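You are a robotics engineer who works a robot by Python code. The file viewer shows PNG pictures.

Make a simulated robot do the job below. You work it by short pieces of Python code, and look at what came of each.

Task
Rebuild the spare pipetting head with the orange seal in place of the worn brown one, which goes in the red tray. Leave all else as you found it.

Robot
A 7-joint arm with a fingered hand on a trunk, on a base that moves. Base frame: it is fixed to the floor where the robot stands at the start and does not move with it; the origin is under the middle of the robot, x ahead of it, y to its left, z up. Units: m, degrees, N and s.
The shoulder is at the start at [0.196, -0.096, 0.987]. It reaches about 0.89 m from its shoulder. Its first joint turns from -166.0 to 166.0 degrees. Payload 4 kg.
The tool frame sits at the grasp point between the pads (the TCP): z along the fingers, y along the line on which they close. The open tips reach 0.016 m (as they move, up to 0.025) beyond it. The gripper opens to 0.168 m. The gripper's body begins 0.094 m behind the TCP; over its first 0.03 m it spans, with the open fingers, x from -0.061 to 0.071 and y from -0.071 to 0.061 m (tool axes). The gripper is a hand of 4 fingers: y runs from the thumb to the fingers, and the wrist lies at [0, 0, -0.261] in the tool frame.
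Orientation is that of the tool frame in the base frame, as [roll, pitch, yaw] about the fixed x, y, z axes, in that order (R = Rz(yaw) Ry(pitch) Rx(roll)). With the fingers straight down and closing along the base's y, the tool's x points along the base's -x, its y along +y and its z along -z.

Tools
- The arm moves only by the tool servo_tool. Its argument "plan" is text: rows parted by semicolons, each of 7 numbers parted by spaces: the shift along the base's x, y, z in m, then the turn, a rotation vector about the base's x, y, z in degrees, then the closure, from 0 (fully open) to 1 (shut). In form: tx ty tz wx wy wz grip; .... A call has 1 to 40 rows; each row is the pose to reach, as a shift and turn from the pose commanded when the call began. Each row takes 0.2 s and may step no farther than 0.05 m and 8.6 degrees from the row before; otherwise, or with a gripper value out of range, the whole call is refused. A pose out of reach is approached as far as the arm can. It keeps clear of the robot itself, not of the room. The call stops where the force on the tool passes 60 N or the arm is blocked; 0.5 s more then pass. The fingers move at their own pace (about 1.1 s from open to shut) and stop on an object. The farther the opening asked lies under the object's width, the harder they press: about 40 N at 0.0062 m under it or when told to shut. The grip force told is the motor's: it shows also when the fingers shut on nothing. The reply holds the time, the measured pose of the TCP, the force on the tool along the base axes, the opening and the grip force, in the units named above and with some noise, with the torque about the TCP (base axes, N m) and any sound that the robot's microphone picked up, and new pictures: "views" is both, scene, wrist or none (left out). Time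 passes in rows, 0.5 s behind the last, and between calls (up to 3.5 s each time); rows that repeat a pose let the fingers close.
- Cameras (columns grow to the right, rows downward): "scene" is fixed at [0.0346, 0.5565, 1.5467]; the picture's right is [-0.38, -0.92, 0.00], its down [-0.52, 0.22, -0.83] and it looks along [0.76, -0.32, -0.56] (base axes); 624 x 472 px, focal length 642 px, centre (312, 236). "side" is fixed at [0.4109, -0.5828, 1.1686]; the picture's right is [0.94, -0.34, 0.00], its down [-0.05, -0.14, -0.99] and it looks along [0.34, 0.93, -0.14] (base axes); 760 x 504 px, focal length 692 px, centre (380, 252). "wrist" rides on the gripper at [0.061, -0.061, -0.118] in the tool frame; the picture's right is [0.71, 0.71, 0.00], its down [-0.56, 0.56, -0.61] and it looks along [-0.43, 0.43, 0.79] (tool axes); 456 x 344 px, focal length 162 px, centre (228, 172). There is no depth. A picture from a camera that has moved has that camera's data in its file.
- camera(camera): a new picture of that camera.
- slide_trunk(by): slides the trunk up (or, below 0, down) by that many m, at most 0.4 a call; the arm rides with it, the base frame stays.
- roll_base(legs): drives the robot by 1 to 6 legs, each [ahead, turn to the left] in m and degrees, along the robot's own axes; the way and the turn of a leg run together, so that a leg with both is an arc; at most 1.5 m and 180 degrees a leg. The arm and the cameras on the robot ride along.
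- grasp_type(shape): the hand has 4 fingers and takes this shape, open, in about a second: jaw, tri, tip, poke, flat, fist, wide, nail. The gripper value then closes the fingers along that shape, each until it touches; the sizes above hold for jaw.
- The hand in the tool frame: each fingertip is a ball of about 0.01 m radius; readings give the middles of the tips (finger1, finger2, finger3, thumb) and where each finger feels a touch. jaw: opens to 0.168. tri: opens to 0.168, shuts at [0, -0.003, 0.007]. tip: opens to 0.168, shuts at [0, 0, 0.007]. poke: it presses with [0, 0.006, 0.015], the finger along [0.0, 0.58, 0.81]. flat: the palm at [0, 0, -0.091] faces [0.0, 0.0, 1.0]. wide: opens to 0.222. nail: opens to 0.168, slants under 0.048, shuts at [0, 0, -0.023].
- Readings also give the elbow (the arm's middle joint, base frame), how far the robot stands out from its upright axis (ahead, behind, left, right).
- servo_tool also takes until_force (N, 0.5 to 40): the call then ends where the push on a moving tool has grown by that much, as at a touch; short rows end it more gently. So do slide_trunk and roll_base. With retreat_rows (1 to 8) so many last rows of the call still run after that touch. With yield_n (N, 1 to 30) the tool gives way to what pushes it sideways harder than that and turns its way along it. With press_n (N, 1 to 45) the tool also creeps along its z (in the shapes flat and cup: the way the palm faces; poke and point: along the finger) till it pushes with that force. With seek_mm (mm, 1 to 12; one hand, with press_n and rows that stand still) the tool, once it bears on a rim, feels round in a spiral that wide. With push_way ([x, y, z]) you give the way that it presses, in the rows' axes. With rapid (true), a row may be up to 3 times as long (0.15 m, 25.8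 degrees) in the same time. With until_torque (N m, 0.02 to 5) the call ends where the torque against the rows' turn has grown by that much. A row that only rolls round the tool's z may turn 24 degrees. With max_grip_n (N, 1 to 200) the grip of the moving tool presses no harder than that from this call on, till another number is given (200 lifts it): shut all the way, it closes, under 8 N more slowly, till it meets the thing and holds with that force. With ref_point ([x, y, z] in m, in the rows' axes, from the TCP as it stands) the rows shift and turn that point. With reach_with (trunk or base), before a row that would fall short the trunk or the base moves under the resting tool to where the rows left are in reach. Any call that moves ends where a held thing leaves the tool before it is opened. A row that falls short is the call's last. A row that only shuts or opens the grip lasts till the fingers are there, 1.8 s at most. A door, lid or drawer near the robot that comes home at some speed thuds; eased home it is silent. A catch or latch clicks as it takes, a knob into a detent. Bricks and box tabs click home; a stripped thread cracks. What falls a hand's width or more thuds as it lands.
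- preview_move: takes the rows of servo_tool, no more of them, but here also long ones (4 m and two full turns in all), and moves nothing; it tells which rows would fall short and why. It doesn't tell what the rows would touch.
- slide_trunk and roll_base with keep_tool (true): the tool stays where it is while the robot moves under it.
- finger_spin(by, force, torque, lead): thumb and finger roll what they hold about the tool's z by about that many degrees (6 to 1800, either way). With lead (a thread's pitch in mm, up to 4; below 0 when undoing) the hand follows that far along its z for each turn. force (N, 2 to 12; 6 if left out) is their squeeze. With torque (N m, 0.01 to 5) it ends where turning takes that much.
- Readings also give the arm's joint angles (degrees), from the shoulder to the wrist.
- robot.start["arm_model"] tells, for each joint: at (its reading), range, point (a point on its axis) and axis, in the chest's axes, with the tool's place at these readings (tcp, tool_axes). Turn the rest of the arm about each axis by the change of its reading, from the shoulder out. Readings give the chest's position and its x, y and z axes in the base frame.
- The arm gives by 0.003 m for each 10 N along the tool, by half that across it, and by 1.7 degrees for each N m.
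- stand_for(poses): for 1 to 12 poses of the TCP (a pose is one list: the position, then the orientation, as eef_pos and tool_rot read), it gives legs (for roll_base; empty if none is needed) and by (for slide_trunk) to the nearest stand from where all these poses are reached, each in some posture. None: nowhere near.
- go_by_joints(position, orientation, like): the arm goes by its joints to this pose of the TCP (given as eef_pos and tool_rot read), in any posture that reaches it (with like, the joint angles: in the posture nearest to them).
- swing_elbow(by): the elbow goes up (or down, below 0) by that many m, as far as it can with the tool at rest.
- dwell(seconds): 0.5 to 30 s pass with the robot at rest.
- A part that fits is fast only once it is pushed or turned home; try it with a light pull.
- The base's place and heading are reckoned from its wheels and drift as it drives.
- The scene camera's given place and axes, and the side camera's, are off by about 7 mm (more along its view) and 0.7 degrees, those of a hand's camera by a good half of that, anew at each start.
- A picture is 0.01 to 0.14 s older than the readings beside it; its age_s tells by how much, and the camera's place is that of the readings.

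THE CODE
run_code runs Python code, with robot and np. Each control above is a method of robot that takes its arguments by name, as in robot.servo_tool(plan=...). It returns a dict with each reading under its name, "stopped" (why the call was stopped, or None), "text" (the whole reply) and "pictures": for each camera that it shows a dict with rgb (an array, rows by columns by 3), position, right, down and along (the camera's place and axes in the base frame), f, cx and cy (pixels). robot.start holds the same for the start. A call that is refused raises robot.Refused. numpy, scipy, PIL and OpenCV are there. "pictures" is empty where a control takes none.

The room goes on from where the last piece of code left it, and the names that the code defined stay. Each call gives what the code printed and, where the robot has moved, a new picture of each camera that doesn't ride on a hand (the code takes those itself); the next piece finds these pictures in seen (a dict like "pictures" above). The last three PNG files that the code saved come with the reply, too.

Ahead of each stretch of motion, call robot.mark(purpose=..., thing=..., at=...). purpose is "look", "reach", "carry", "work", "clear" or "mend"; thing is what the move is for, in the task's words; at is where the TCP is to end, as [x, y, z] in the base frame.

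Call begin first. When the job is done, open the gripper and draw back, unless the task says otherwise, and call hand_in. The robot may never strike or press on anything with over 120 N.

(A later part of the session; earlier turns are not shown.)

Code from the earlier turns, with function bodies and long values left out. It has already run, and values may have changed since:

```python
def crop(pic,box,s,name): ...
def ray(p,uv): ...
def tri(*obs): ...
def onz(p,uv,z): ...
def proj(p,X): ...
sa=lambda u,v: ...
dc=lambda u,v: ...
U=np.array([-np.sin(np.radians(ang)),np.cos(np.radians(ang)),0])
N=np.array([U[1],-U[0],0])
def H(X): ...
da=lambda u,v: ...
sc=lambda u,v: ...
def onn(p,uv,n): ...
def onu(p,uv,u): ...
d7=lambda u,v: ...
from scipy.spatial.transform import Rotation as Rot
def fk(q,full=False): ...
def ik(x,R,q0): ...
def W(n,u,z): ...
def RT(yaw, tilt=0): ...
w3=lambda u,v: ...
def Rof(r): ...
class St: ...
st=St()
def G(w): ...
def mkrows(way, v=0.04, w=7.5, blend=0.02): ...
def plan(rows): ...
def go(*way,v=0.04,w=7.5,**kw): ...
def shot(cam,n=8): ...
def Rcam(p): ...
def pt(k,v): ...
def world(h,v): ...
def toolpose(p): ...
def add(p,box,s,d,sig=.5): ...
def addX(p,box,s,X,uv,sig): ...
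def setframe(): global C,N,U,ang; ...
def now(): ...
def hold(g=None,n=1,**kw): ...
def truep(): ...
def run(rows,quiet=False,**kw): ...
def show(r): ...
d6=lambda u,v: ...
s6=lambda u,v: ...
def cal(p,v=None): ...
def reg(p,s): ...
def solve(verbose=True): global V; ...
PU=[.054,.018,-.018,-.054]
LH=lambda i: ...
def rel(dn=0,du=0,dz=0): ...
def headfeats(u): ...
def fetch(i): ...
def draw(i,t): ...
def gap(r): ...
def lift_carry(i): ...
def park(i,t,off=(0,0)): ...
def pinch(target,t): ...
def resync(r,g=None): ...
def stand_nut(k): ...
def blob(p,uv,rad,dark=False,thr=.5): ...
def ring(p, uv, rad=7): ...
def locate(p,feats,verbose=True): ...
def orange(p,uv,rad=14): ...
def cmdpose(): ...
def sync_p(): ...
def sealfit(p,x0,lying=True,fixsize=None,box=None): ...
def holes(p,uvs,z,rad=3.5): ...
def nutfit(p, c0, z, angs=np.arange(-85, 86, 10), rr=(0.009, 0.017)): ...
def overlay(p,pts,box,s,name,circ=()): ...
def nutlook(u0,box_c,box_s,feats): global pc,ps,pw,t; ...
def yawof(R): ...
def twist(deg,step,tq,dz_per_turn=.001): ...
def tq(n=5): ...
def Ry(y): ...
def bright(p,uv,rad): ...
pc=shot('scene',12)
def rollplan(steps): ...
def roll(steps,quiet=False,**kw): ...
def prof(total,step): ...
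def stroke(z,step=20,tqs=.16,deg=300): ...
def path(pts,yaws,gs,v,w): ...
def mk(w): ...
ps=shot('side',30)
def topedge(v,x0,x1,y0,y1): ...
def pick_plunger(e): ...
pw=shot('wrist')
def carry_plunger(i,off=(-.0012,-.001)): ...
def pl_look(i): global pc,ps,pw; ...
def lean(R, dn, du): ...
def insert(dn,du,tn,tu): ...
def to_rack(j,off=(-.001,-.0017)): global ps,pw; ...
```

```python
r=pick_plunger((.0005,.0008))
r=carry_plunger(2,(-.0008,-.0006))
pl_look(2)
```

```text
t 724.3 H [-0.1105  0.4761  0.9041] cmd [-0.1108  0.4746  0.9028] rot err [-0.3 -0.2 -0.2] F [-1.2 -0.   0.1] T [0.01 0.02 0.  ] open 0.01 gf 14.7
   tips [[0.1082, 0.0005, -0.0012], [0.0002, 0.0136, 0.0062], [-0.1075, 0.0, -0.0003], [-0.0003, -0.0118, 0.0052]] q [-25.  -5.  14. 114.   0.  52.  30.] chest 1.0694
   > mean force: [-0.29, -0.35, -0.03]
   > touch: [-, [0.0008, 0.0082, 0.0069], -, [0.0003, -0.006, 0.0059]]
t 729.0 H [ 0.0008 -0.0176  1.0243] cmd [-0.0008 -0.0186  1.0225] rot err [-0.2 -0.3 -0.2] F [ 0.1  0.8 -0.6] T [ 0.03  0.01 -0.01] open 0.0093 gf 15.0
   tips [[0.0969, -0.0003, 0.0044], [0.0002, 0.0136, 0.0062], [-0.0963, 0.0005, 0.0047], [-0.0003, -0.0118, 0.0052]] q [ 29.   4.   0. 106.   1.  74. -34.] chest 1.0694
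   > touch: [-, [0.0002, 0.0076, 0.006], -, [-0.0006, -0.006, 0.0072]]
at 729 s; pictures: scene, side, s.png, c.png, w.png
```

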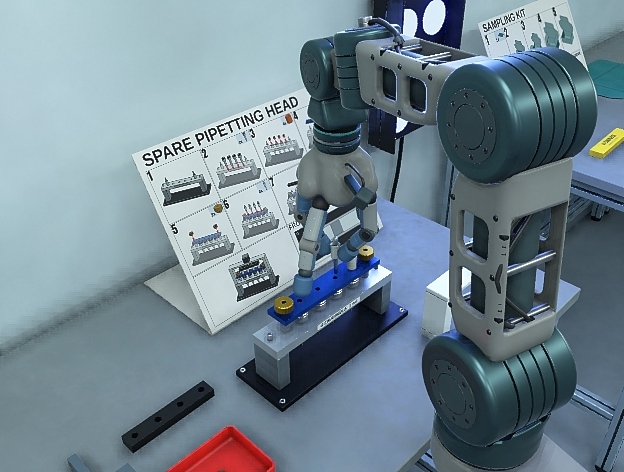

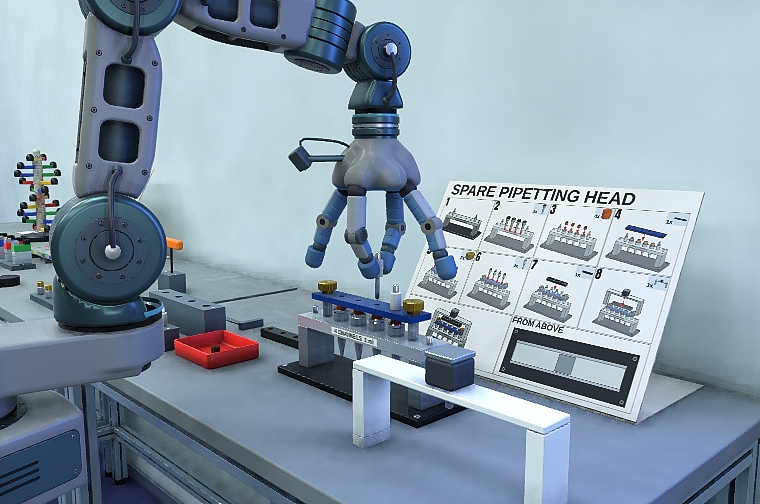

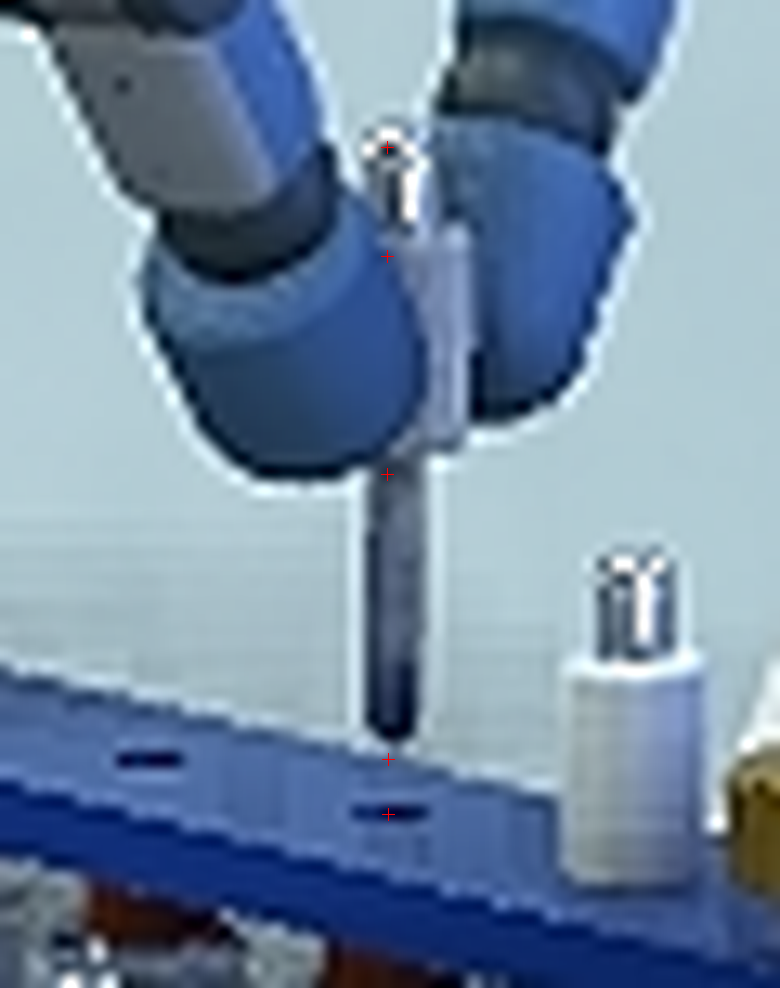

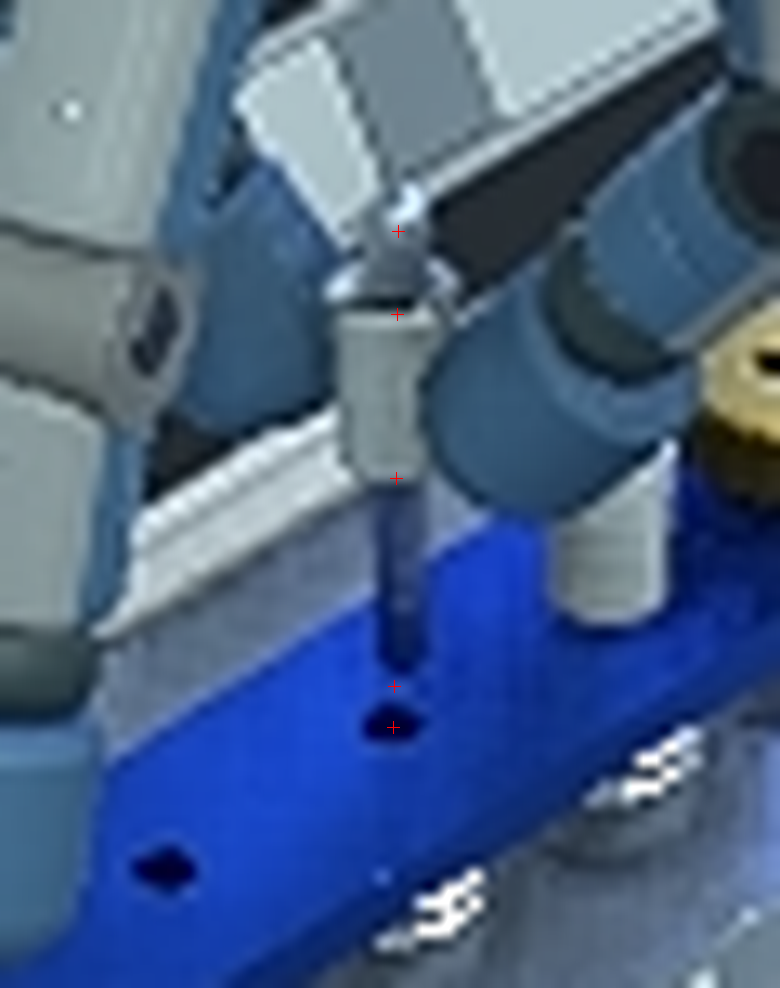

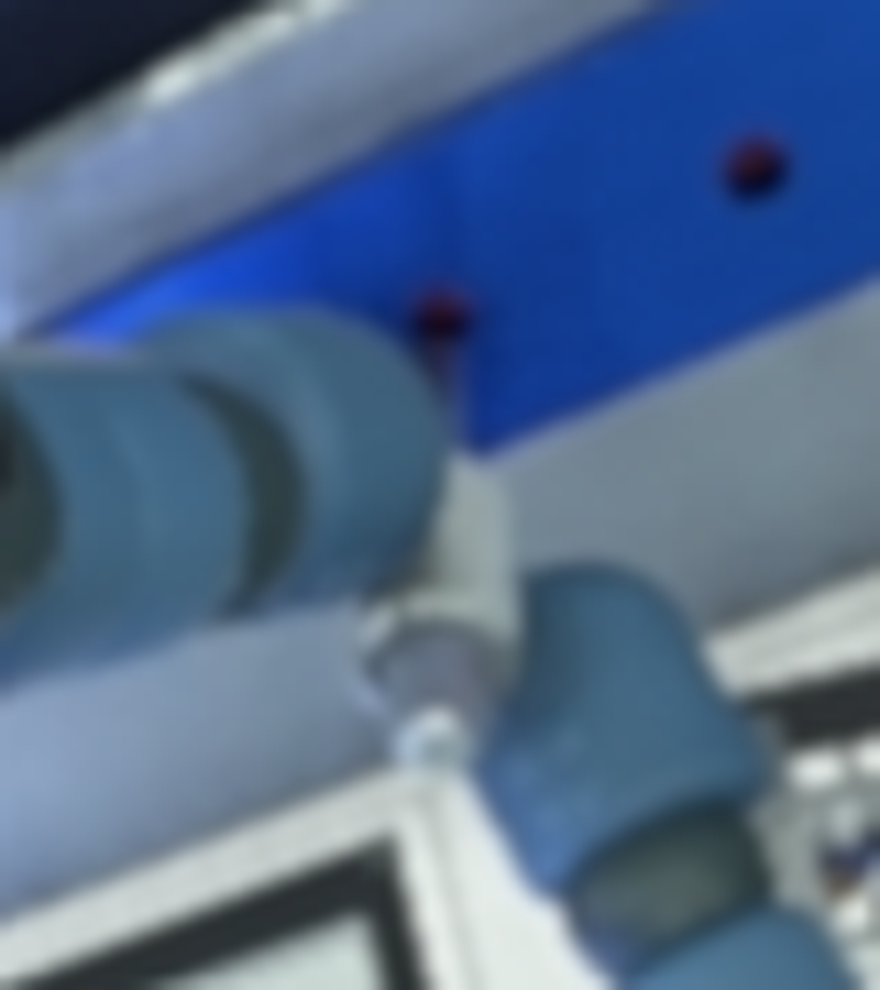

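```python
r=insert(-.0012,.0002,2.1,.6)
pl_look(2)
```

```text
t 731.7 H [-0.0011 -0.0186  0.988 ] cmd [-0.002  -0.0184  0.985 ] rot err [-0.3 -0.2 -0.1] F [-0.4 -0.2  0.7] T [0.03 0.02 0.02] open 0.0093 gf 14.5
   tips [[0.0969, -0.0003, 0.0044], [0.0002, 0.0136, 0.0062], [-0.0963, 0.0005, 0.0047], [-0.0003, -0.0118, 0.0052]] q [ 30.   6.   0. 114.  -2.  64. -33.] chest 1.0694
   > touch: [-, [-0.0003, 0.008, 0.0064], -, [-0.0005, -0.0066, 0.0069]]
at 732 s; pictures: scene, side, s.png, c.png, w.png
```

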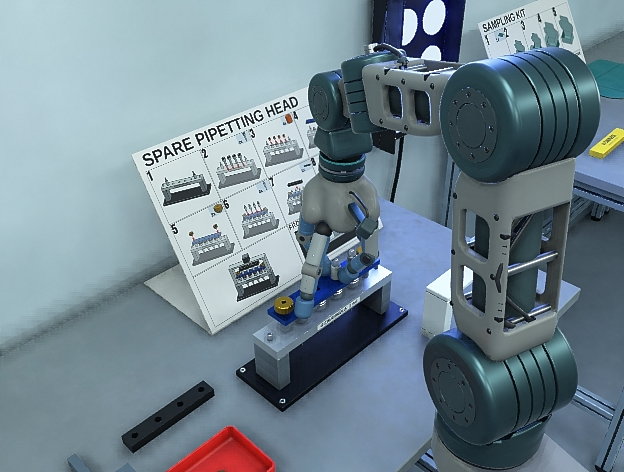

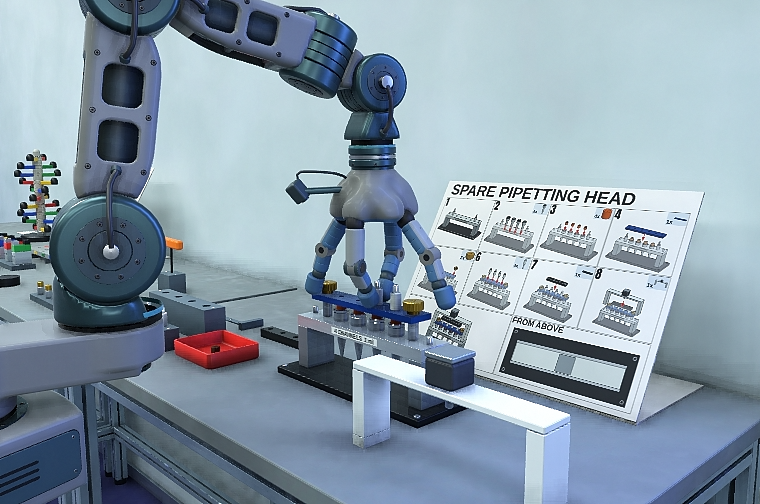

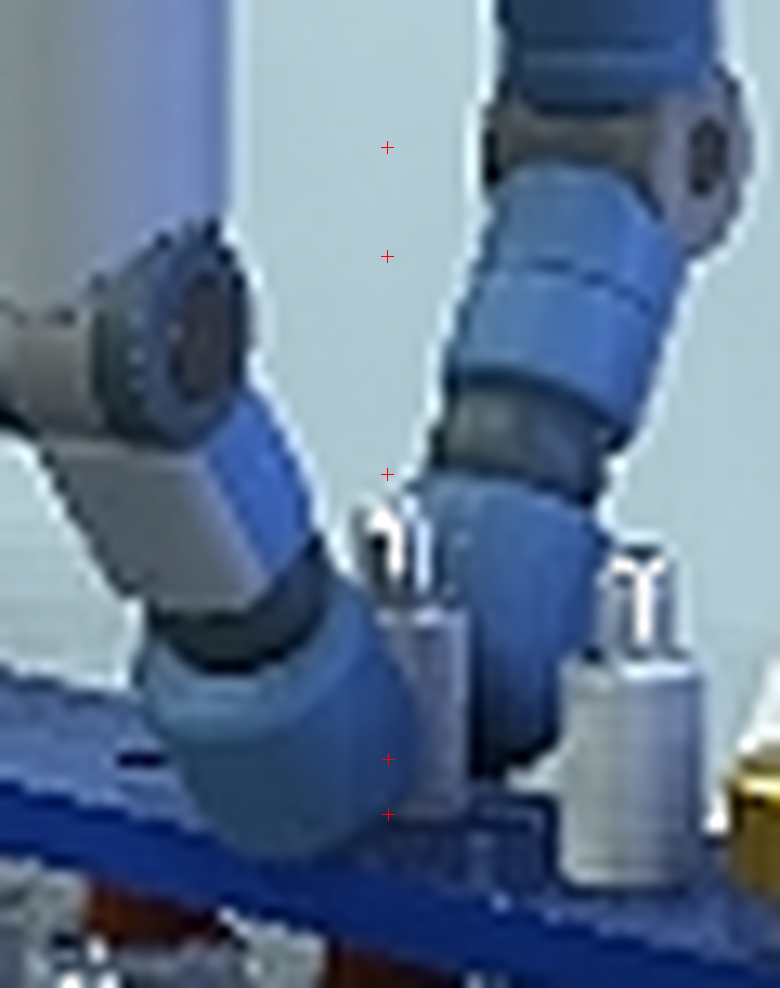

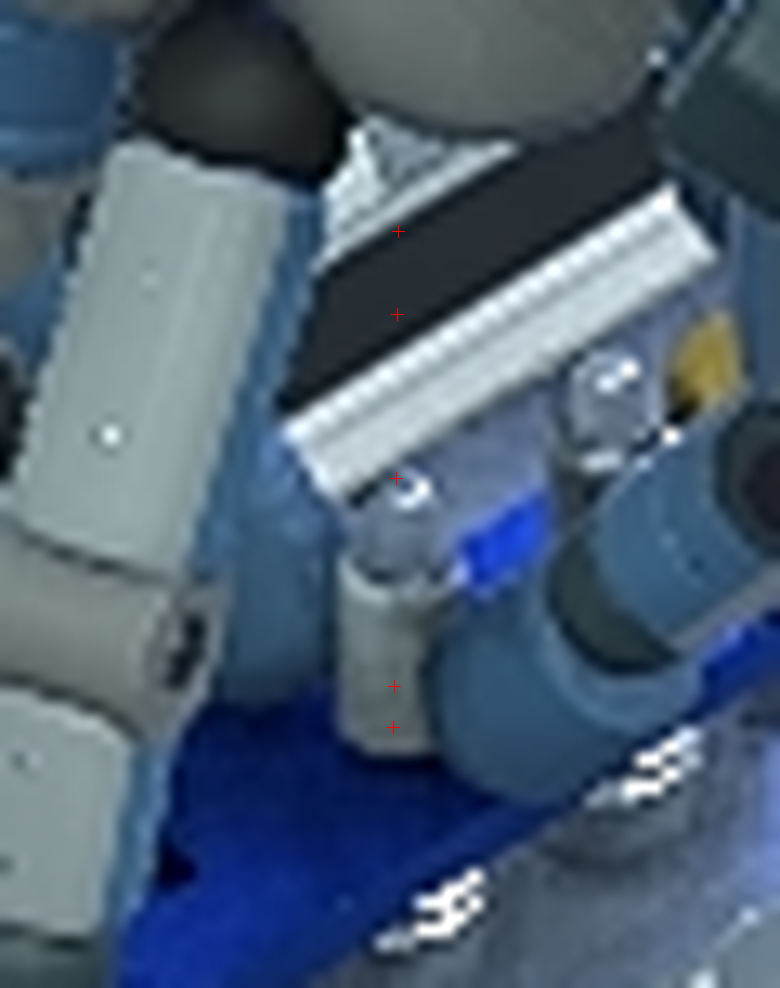

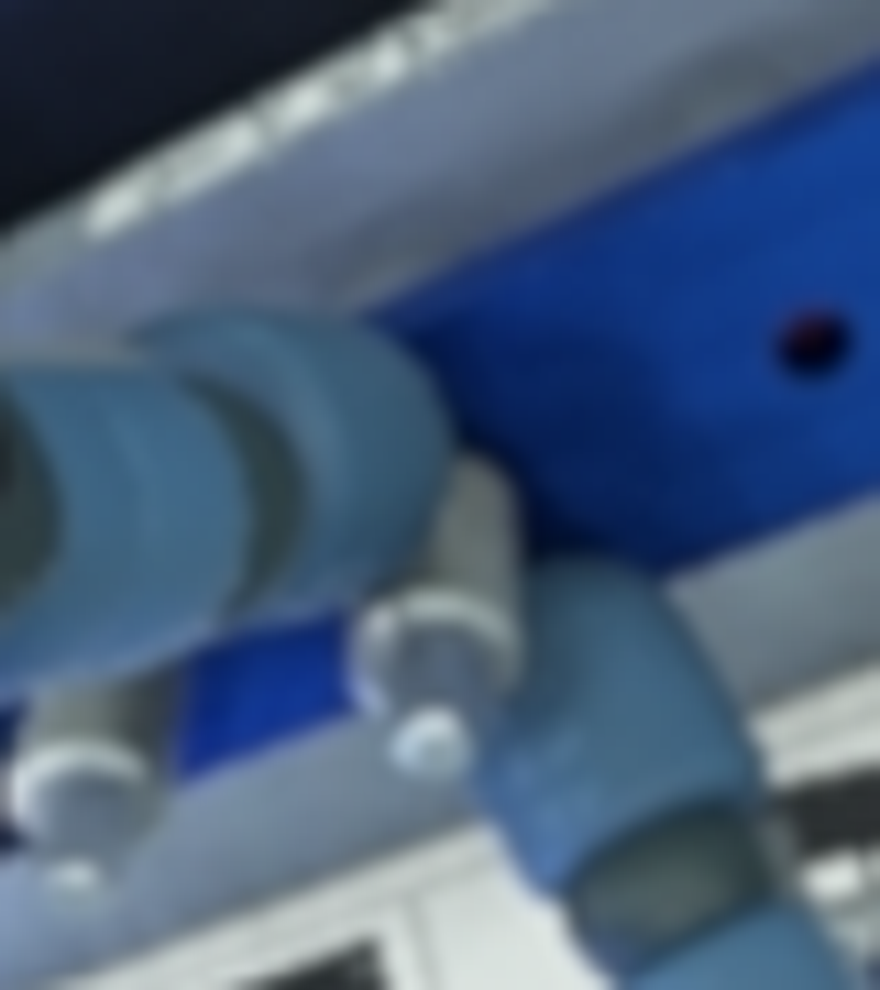

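```python
r=to_rack(2,(-.0006,-.0012))
```

```text
t 737.8 H [-0.1098  0.4256  0.9393] cmd [-0.1109  0.4244  0.938 ] rot err [-0.1 -0.3 -0.2] F [-0.2  0.5  0.2] T [ 0.    0.01 -0.02] open 0.0292 gf 0.0
   tips [[0.1237, -0.0008, -0.012], [-0.0004, 0.0245, 0.0069], [-0.1239, 0.0, -0.0121], [-0.0001, -0.0239, 0.0062]] q [-22.  -4.   4. 120.   0.  56.  25.] chest 1.0694
at 738 s; pictures: scene, side, w.png, s.png
```

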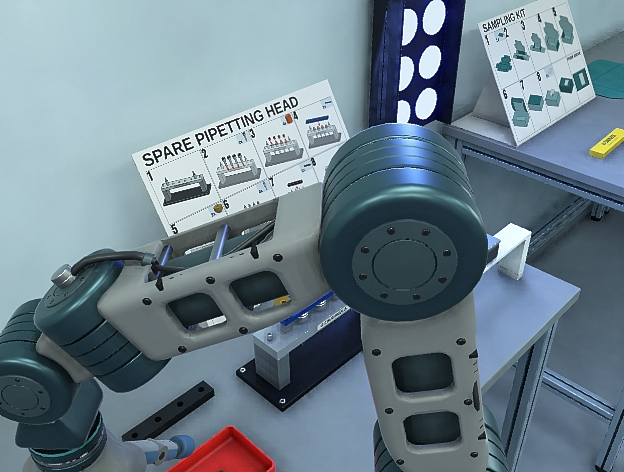

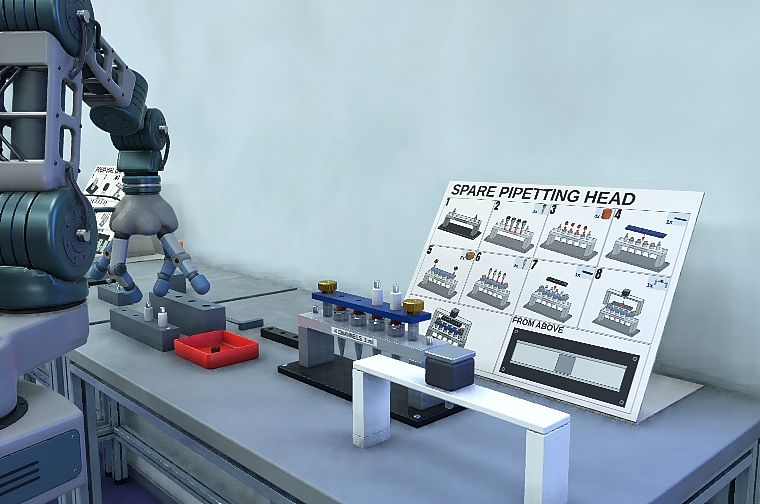

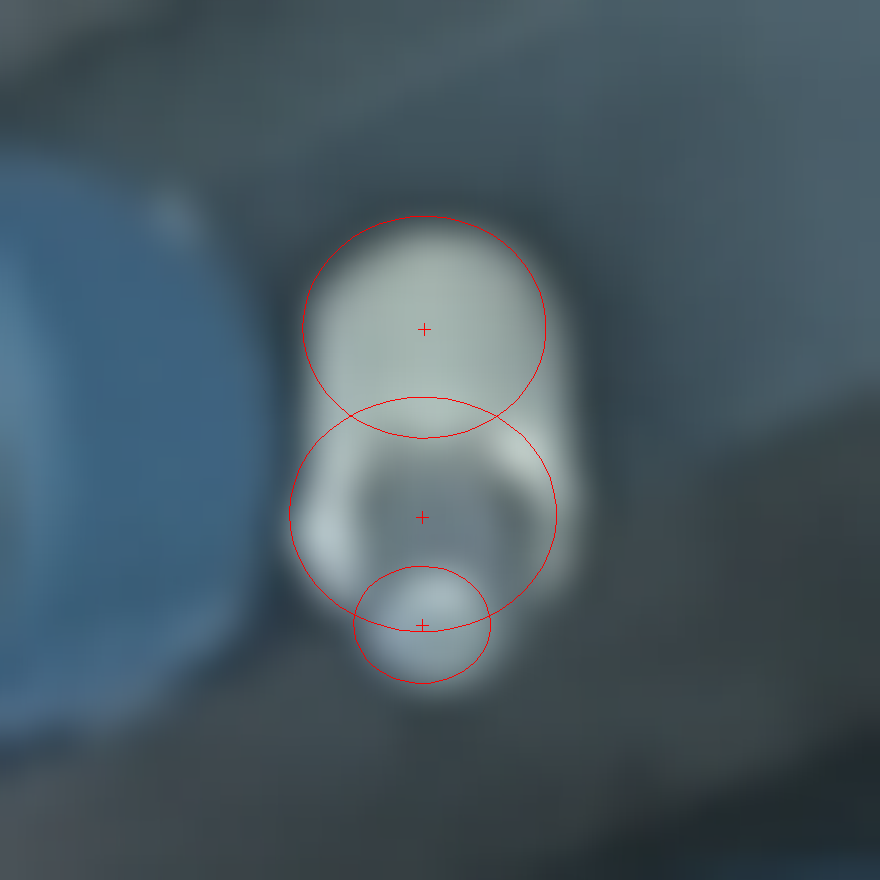

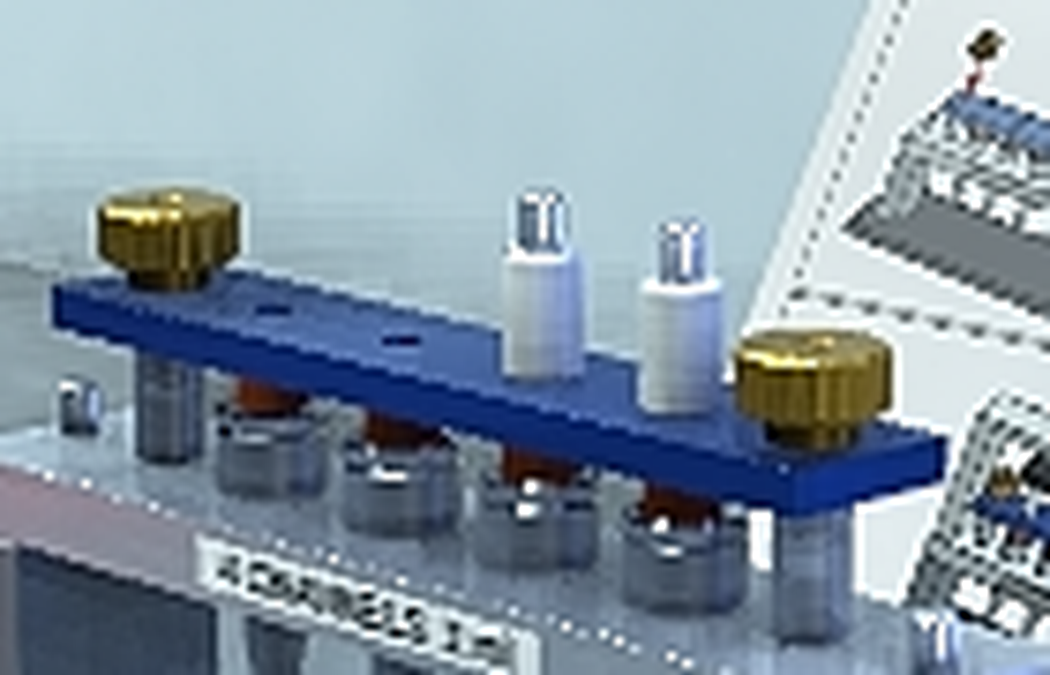

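```python
def carry_plunger(i,off=(-.0018,-.0004),ln=(2.2,.4)):
    h=H(st.p);n_,u_=off[0],PU[i]+off[1];R=lean(RT(-73),*ln)
    robot.mark(purpose='carry',thing='plunger',at=list(map(float,W(0,PU[i],.987))))
    rows=mkrows([(W(h[0],h[1],.938),None,None,.012),(W(h[0],h[1]-.005,.975),None,None,.025),(W(-.08,.30,1.045),None,None),(W(-.01,u_+.03,1.062),R,None),(W(n_,u_,1.048),None,None,.02),(W(n_,u_,1.0225),None,None,.013)],v=.042)
    tx=robot.preview_move(plan=plan(rows))['text'];assert tx.startswith('every'),tx
    return run(rows)
r=pick_plunger((.0006,.0004))
r=carry_plunger(1)
pl_look(1)
```

```text
t 741.0 H [-0.1082  0.4255  0.9036] cmd [-0.1103  0.4248  0.9028] rot err [-0.1 -0.2 -0. ] F [ 1.  -1.6 -0.5] T [-0.03 -0.01  0.01] open 0.011 gf 15.2
   tips [[0.1064, -0.0003, 0.0007], [0.0004, 0.0127, 0.0059], [-0.107, 0.0, 0.0014], [-0.0006, -0.0139, 0.0061]] q [-22.  -4.   8. 123.   0.  50.  25.] chest 1.0694
   > mean force: [-0.06, -0.21, 0.24]
   > touch: [-, [0.0001, 0.0066, 0.0055], -, [-0.0002, -0.0068, 0.0062]]
t 745.3 H [-0.0004  0.0176  1.0237] cmd [-0.0018  0.0176  1.0225] rot err [-0.3 -0.1 -0.1] F [-0.3  0.6 -0.9] T [0.   0.01 0.03] open 0.0109 gf 15.2
   tips [[0.098, 0.0001, 0.0047], [0.0004, 0.0127, 0.0059], [-0.1084, 0.0, 0.0001], [-0.0006, -0.0139, 0.0061]] q [ 26.   5.  -4. 110.  -2.  71. -29.] chest 1.0694
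   > touch: [-, [0.0, 0.0066, 0.0062], -, [0.0, -0.007, 0.0062]]
at 745 s; pictures: scene, side, s.png, c.png, w.png
```

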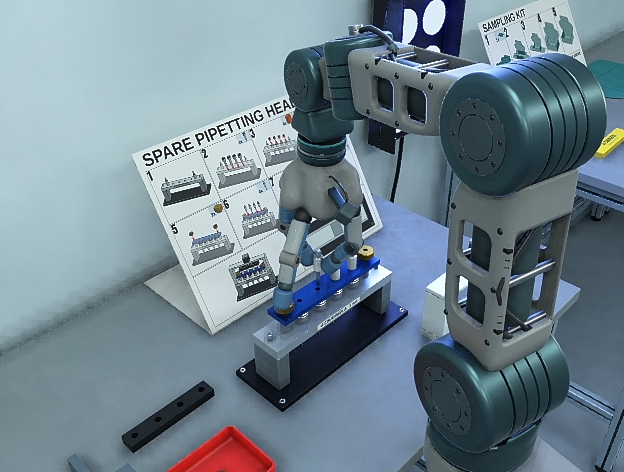

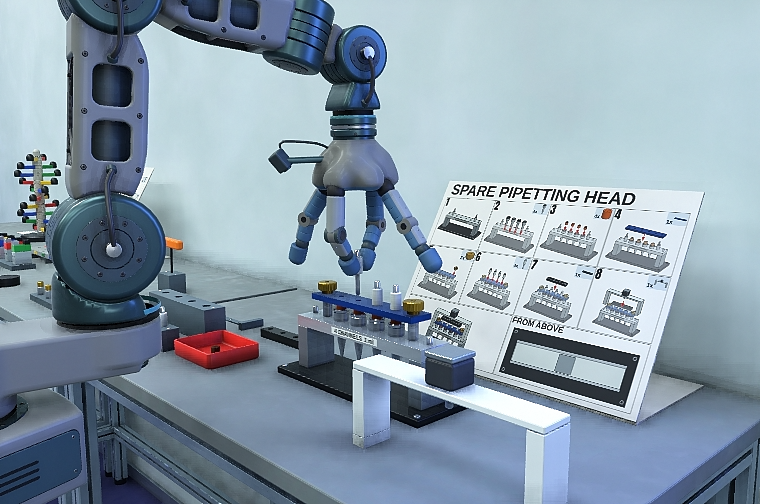

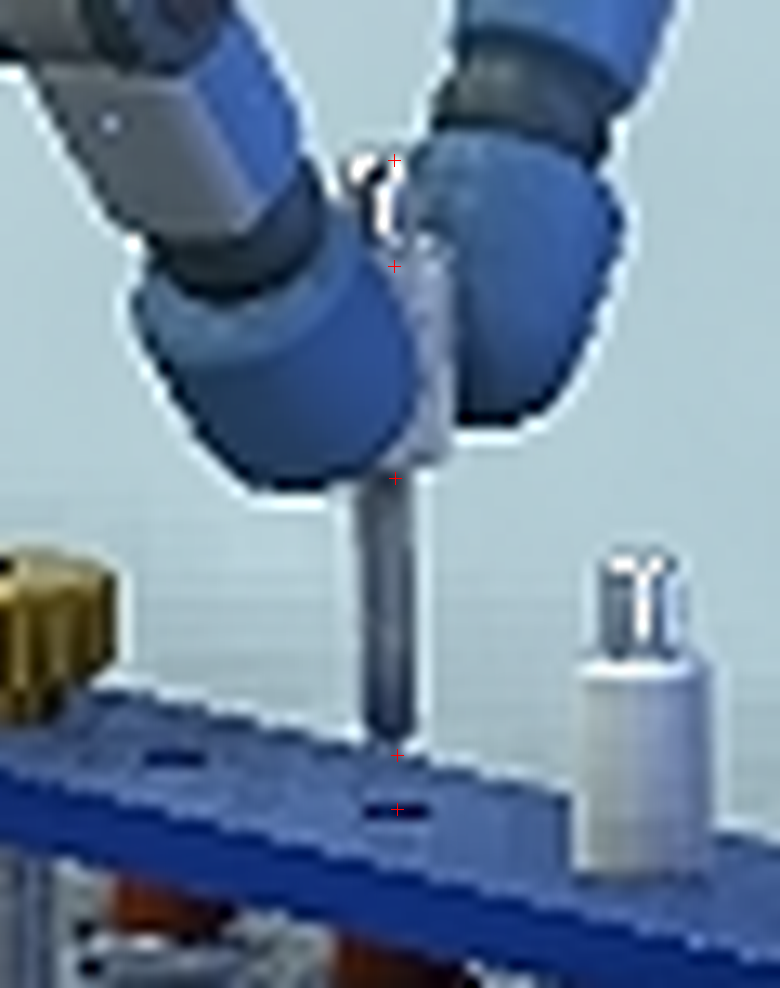

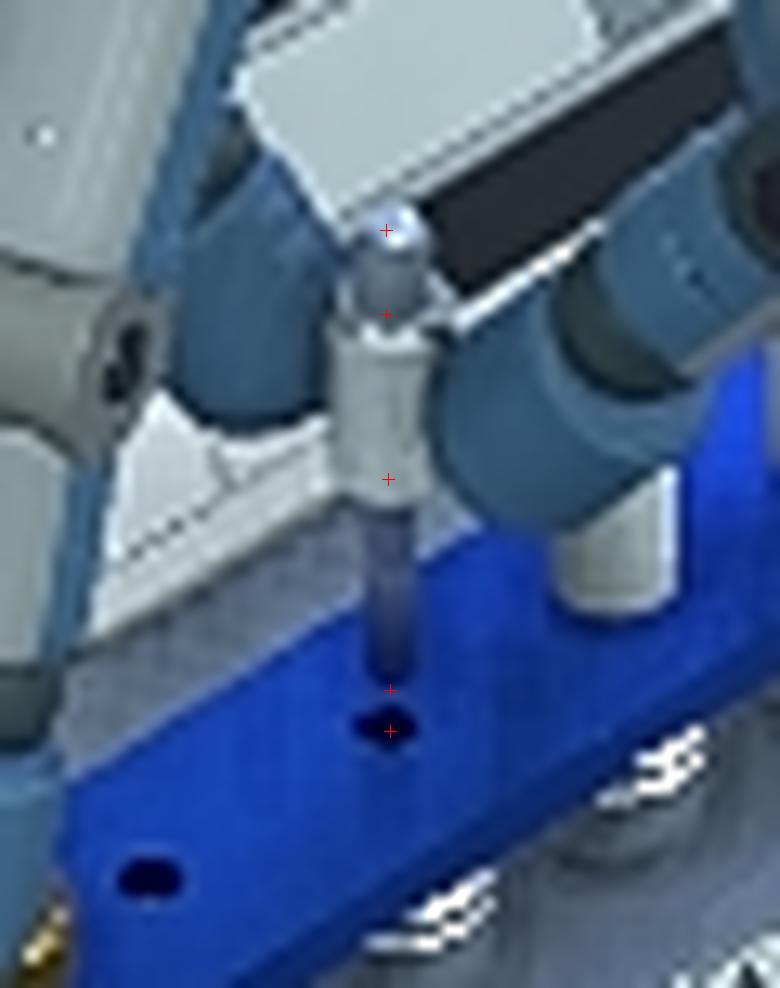

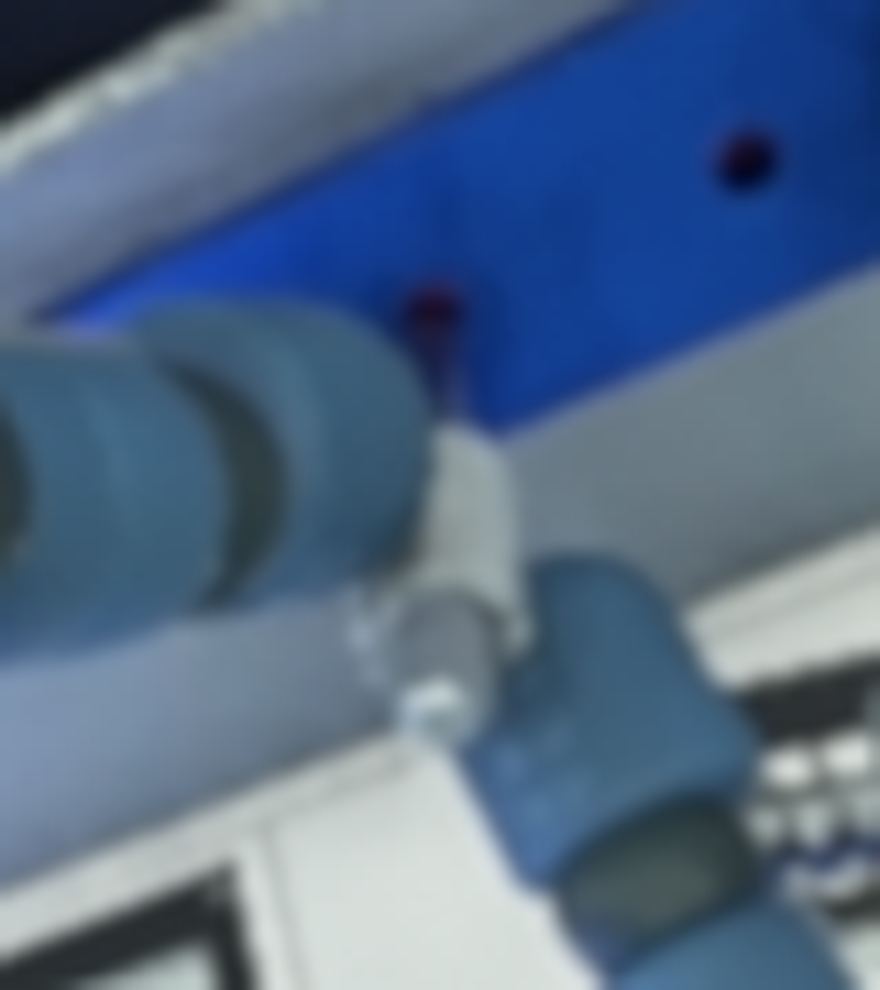

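```python
r=insert(.0006,-.0003,0,0)
z=truep()[0][2]
if z<.9895: r=to_rack(1,(-.0004,-.001))
else: pl_look(1)
```

```text
t 748.3 H [-0.0002  0.0178  0.9855] cmd [-0.0012  0.0173  0.985 ] rot err [-0.2 -0.1 -0.2] F [ 1.6 -0.5  0.7] T [ 0.02 -0.05 -0.01] open 0.0109 gf 15.2
   tips [[0.098, 0.0001, 0.0047], [0.0004, 0.0127, 0.0059], [-0.1084, 0.0, 0.0001], [-0.0006, -0.0139, 0.0061]] q [ 26.   5.  -2. 116.  -2.  64. -29.] chest 1.0694
   > touch: [-, [0.0, 0.0073, 0.0052], -, [0.0007, -0.0071, 0.0057]]
t 753.8 H [-0.1098  0.3748  0.9382] cmd [-0.1107  0.3746  0.938 ] rot err [-0.  -0.3 -0.2] F [ 0.2 -0.4 -0.6] T [-0.03  0.03  0.04] open 0.0289 gf 0.0
   tips [[0.1242, 0.0, -0.0125], [0.0005, 0.0239, 0.0056], [-0.124, -0.0003, -0.012], [-0.0007, -0.0231, 0.0065]] q [-18.  -2.  -3. 127.   0.  56.  20.] chest 1.0694
at 754 s; pictures: scene, side, w.png, s.png
```

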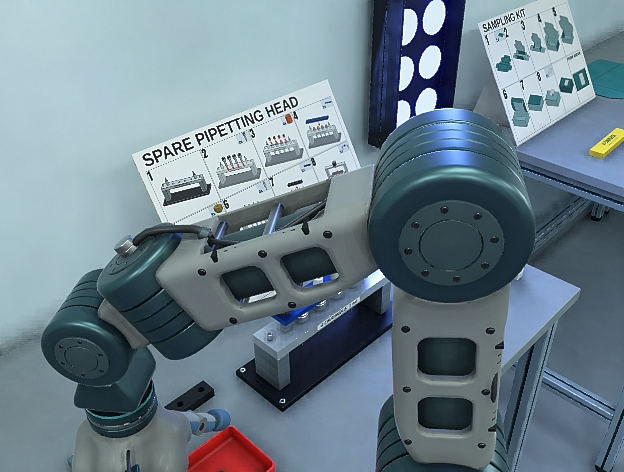

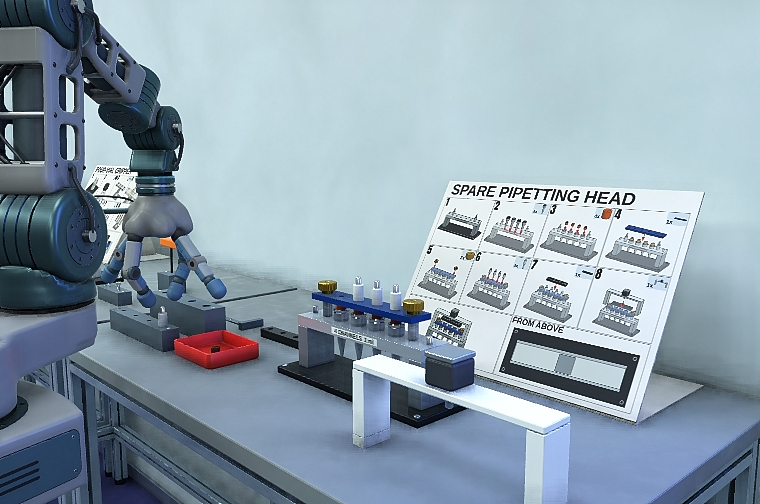

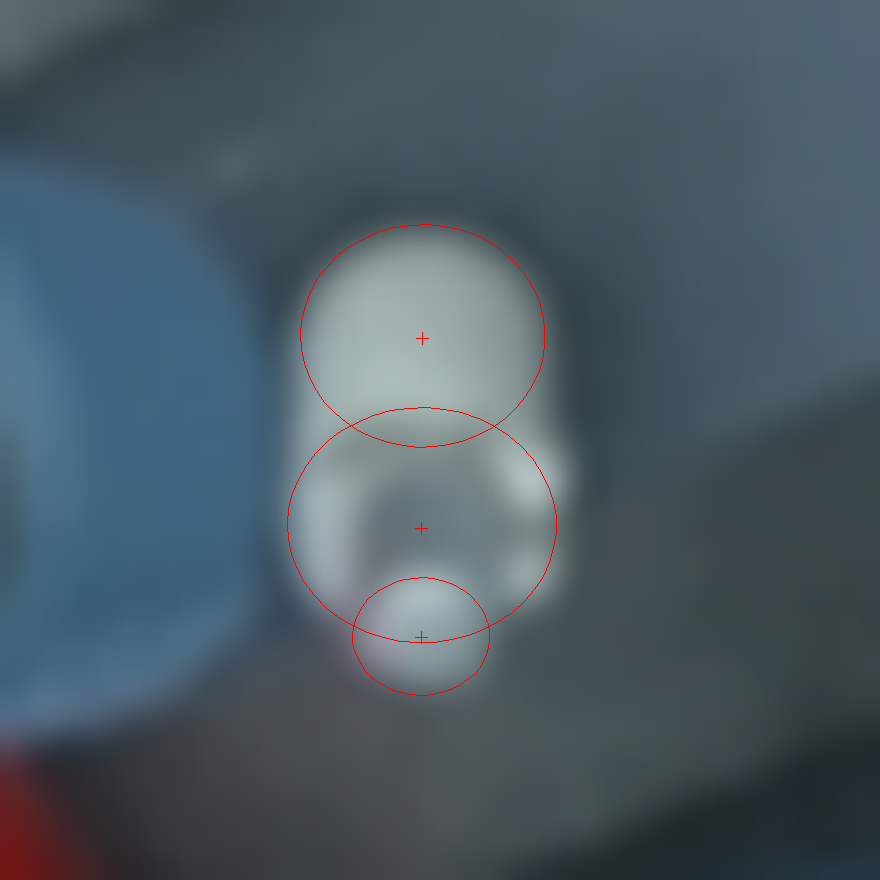

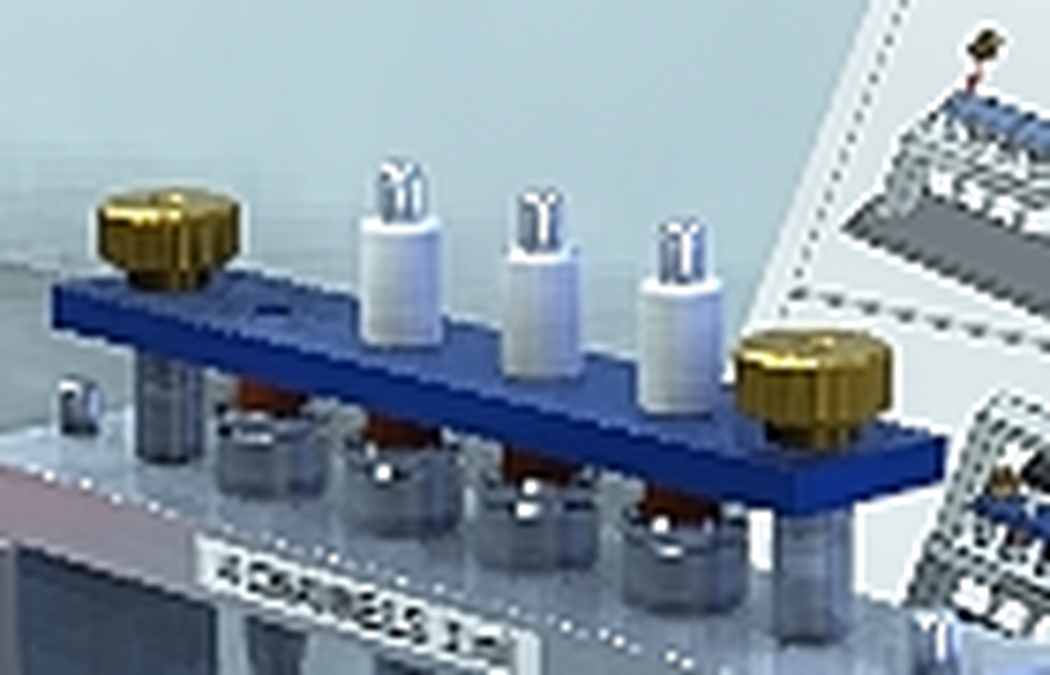

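```python
r=pick_plunger((0,.0001))
r=carry_plunger(0,(-.0015,-.0005))
pl_look(0)
```

```text
t 757.0 H [-0.1109  0.3762  0.9031] cmd [-0.1107  0.3747  0.9028] rot err [ 0.  -0.2 -0.2] F [-2.3 -0.4  0.1] T [-0.01  0.03  0.02] open 0.0102 gf 15.1
   tips [[0.1082, 0.0, -0.0001], [0.0007, 0.0146, 0.0056], [-0.1076, 0.0001, 0.0002], [0.0, -0.0125, 0.0063]] q [-18.  -2.   1. 131.   0.  48.  20.] chest 1.0694
   > mean force: [-0.78, -0.34, 0.03]
   > touch: [-, [0.0001, 0.0072, 0.0052], -, [0.0007, -0.0054, 0.0071]]
t 760.8 H [0.0002 0.0537 1.0243] cmd [-0.0015  0.0535  1.0225] rot err [-0.2  0.2  0.3] F [1.1 0.7 0.1] T [-0.02 -0.    0.02] open 0.0093 gf 15.2
   tips [[0.0985, 0.0003, 0.0046], [0.0007, 0.0146, 0.0056], [-0.0977, -0.0002, 0.005], [-0.0001, -0.012, 0.0067]] q [ 21.   5.  -5. 111.  -2.  71. -25.] chest 1.0694
   > touch: [-, [0.0004, 0.0074, 0.0058], -, [-0.0001, -0.0053, 0.007]]
at 761 s; pictures: scene, side, s.png, c.png, w.png
```

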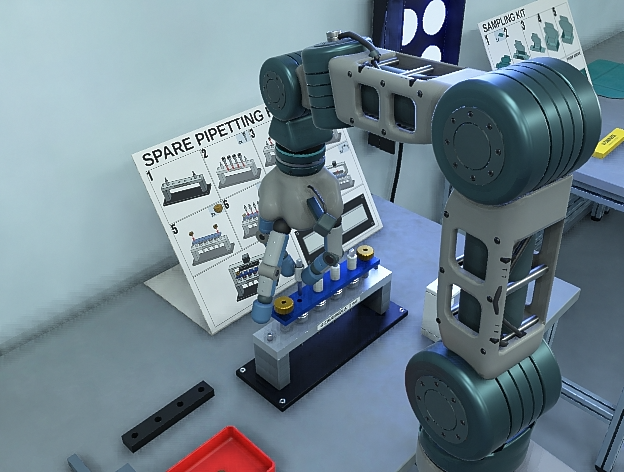

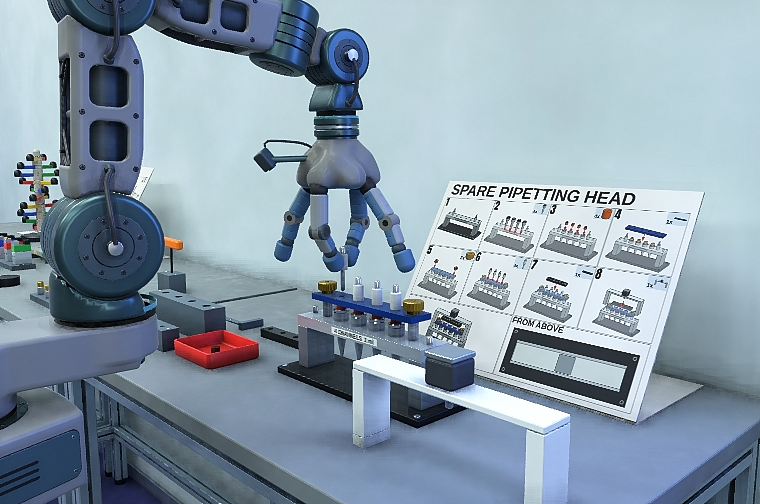

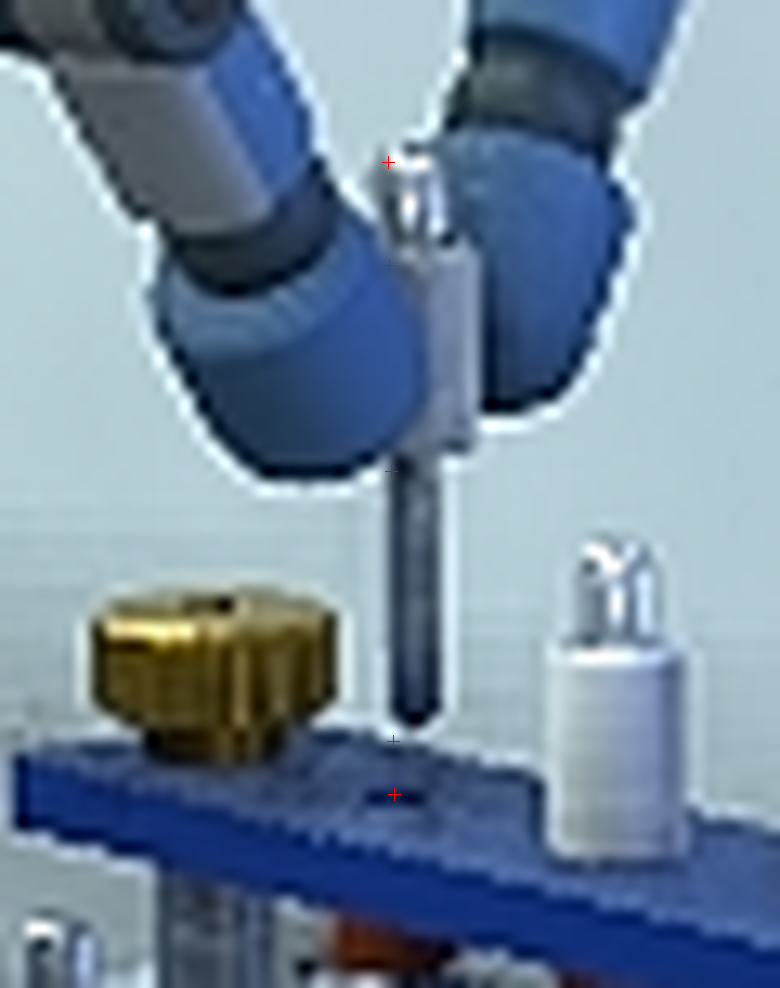

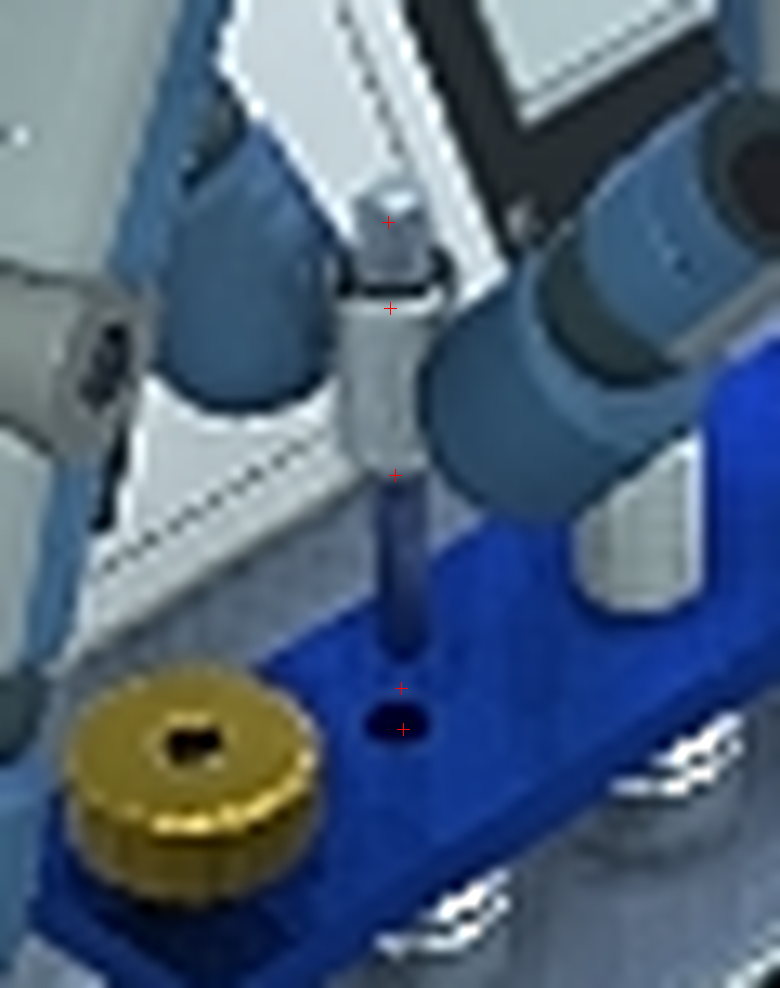

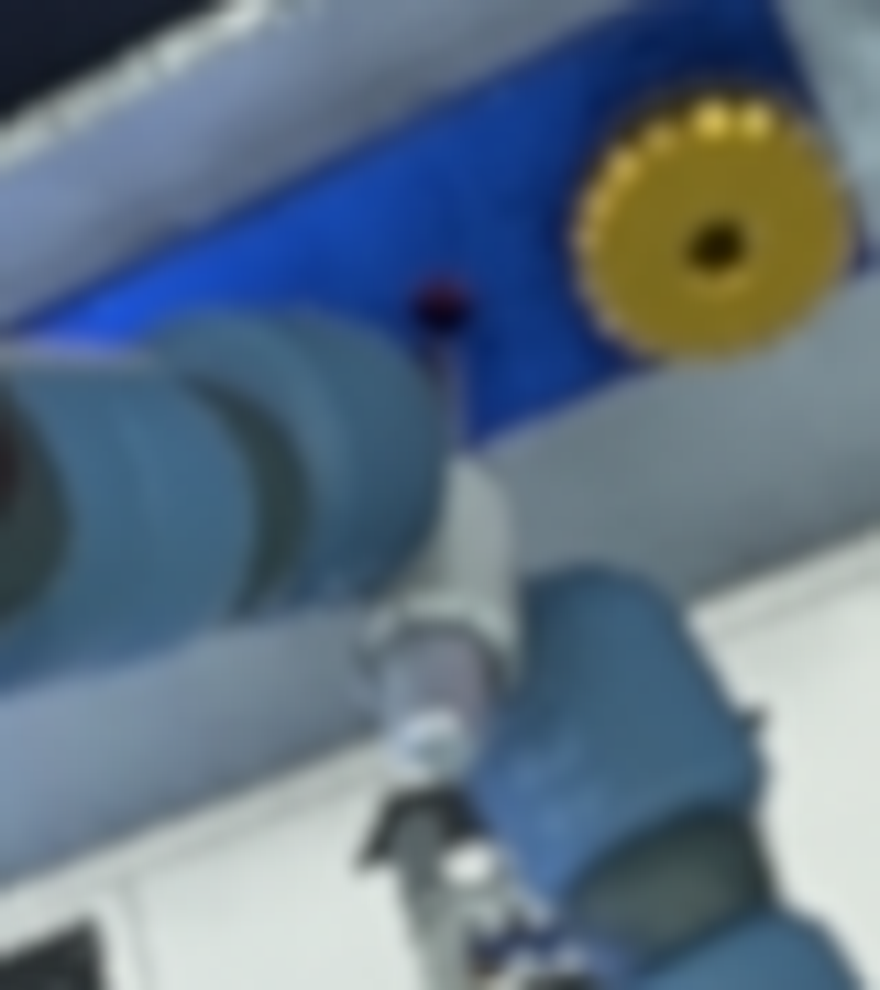

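```python
r=insert(-.0011,.0015,0,0)
pl_look(0)
```

```text
t 764.0 H [-0.0021  0.0561  0.9858] cmd [-0.0026  0.055   0.9858] rot err [-0.4  0.1  0.2] F [ 0.7 -0.5  0.9] T [-0.01  0.    0.  ] open 0.0093 gf 14.9
   tips [[0.0985, 0.0003, 0.0046], [0.0007, 0.0146, 0.0056], [-0.0977, -0.0002, 0.005], [-0.0001, -0.012, 0.0067]] q [ 21.   5.  -3. 117.  -1.  64. -25.] chest 1.0694
   > touch: [-, [-0.0007, 0.0077, 0.0058], -, [0.0003, -0.0062, 0.0066]]
   > stopped in row 12: the force on the tool changed by as much as was asked; the commanded pose now lies on the row's line, as far along as the tool got
at 764 s; pictures: scene, side, s.png, c.png, w.png
```

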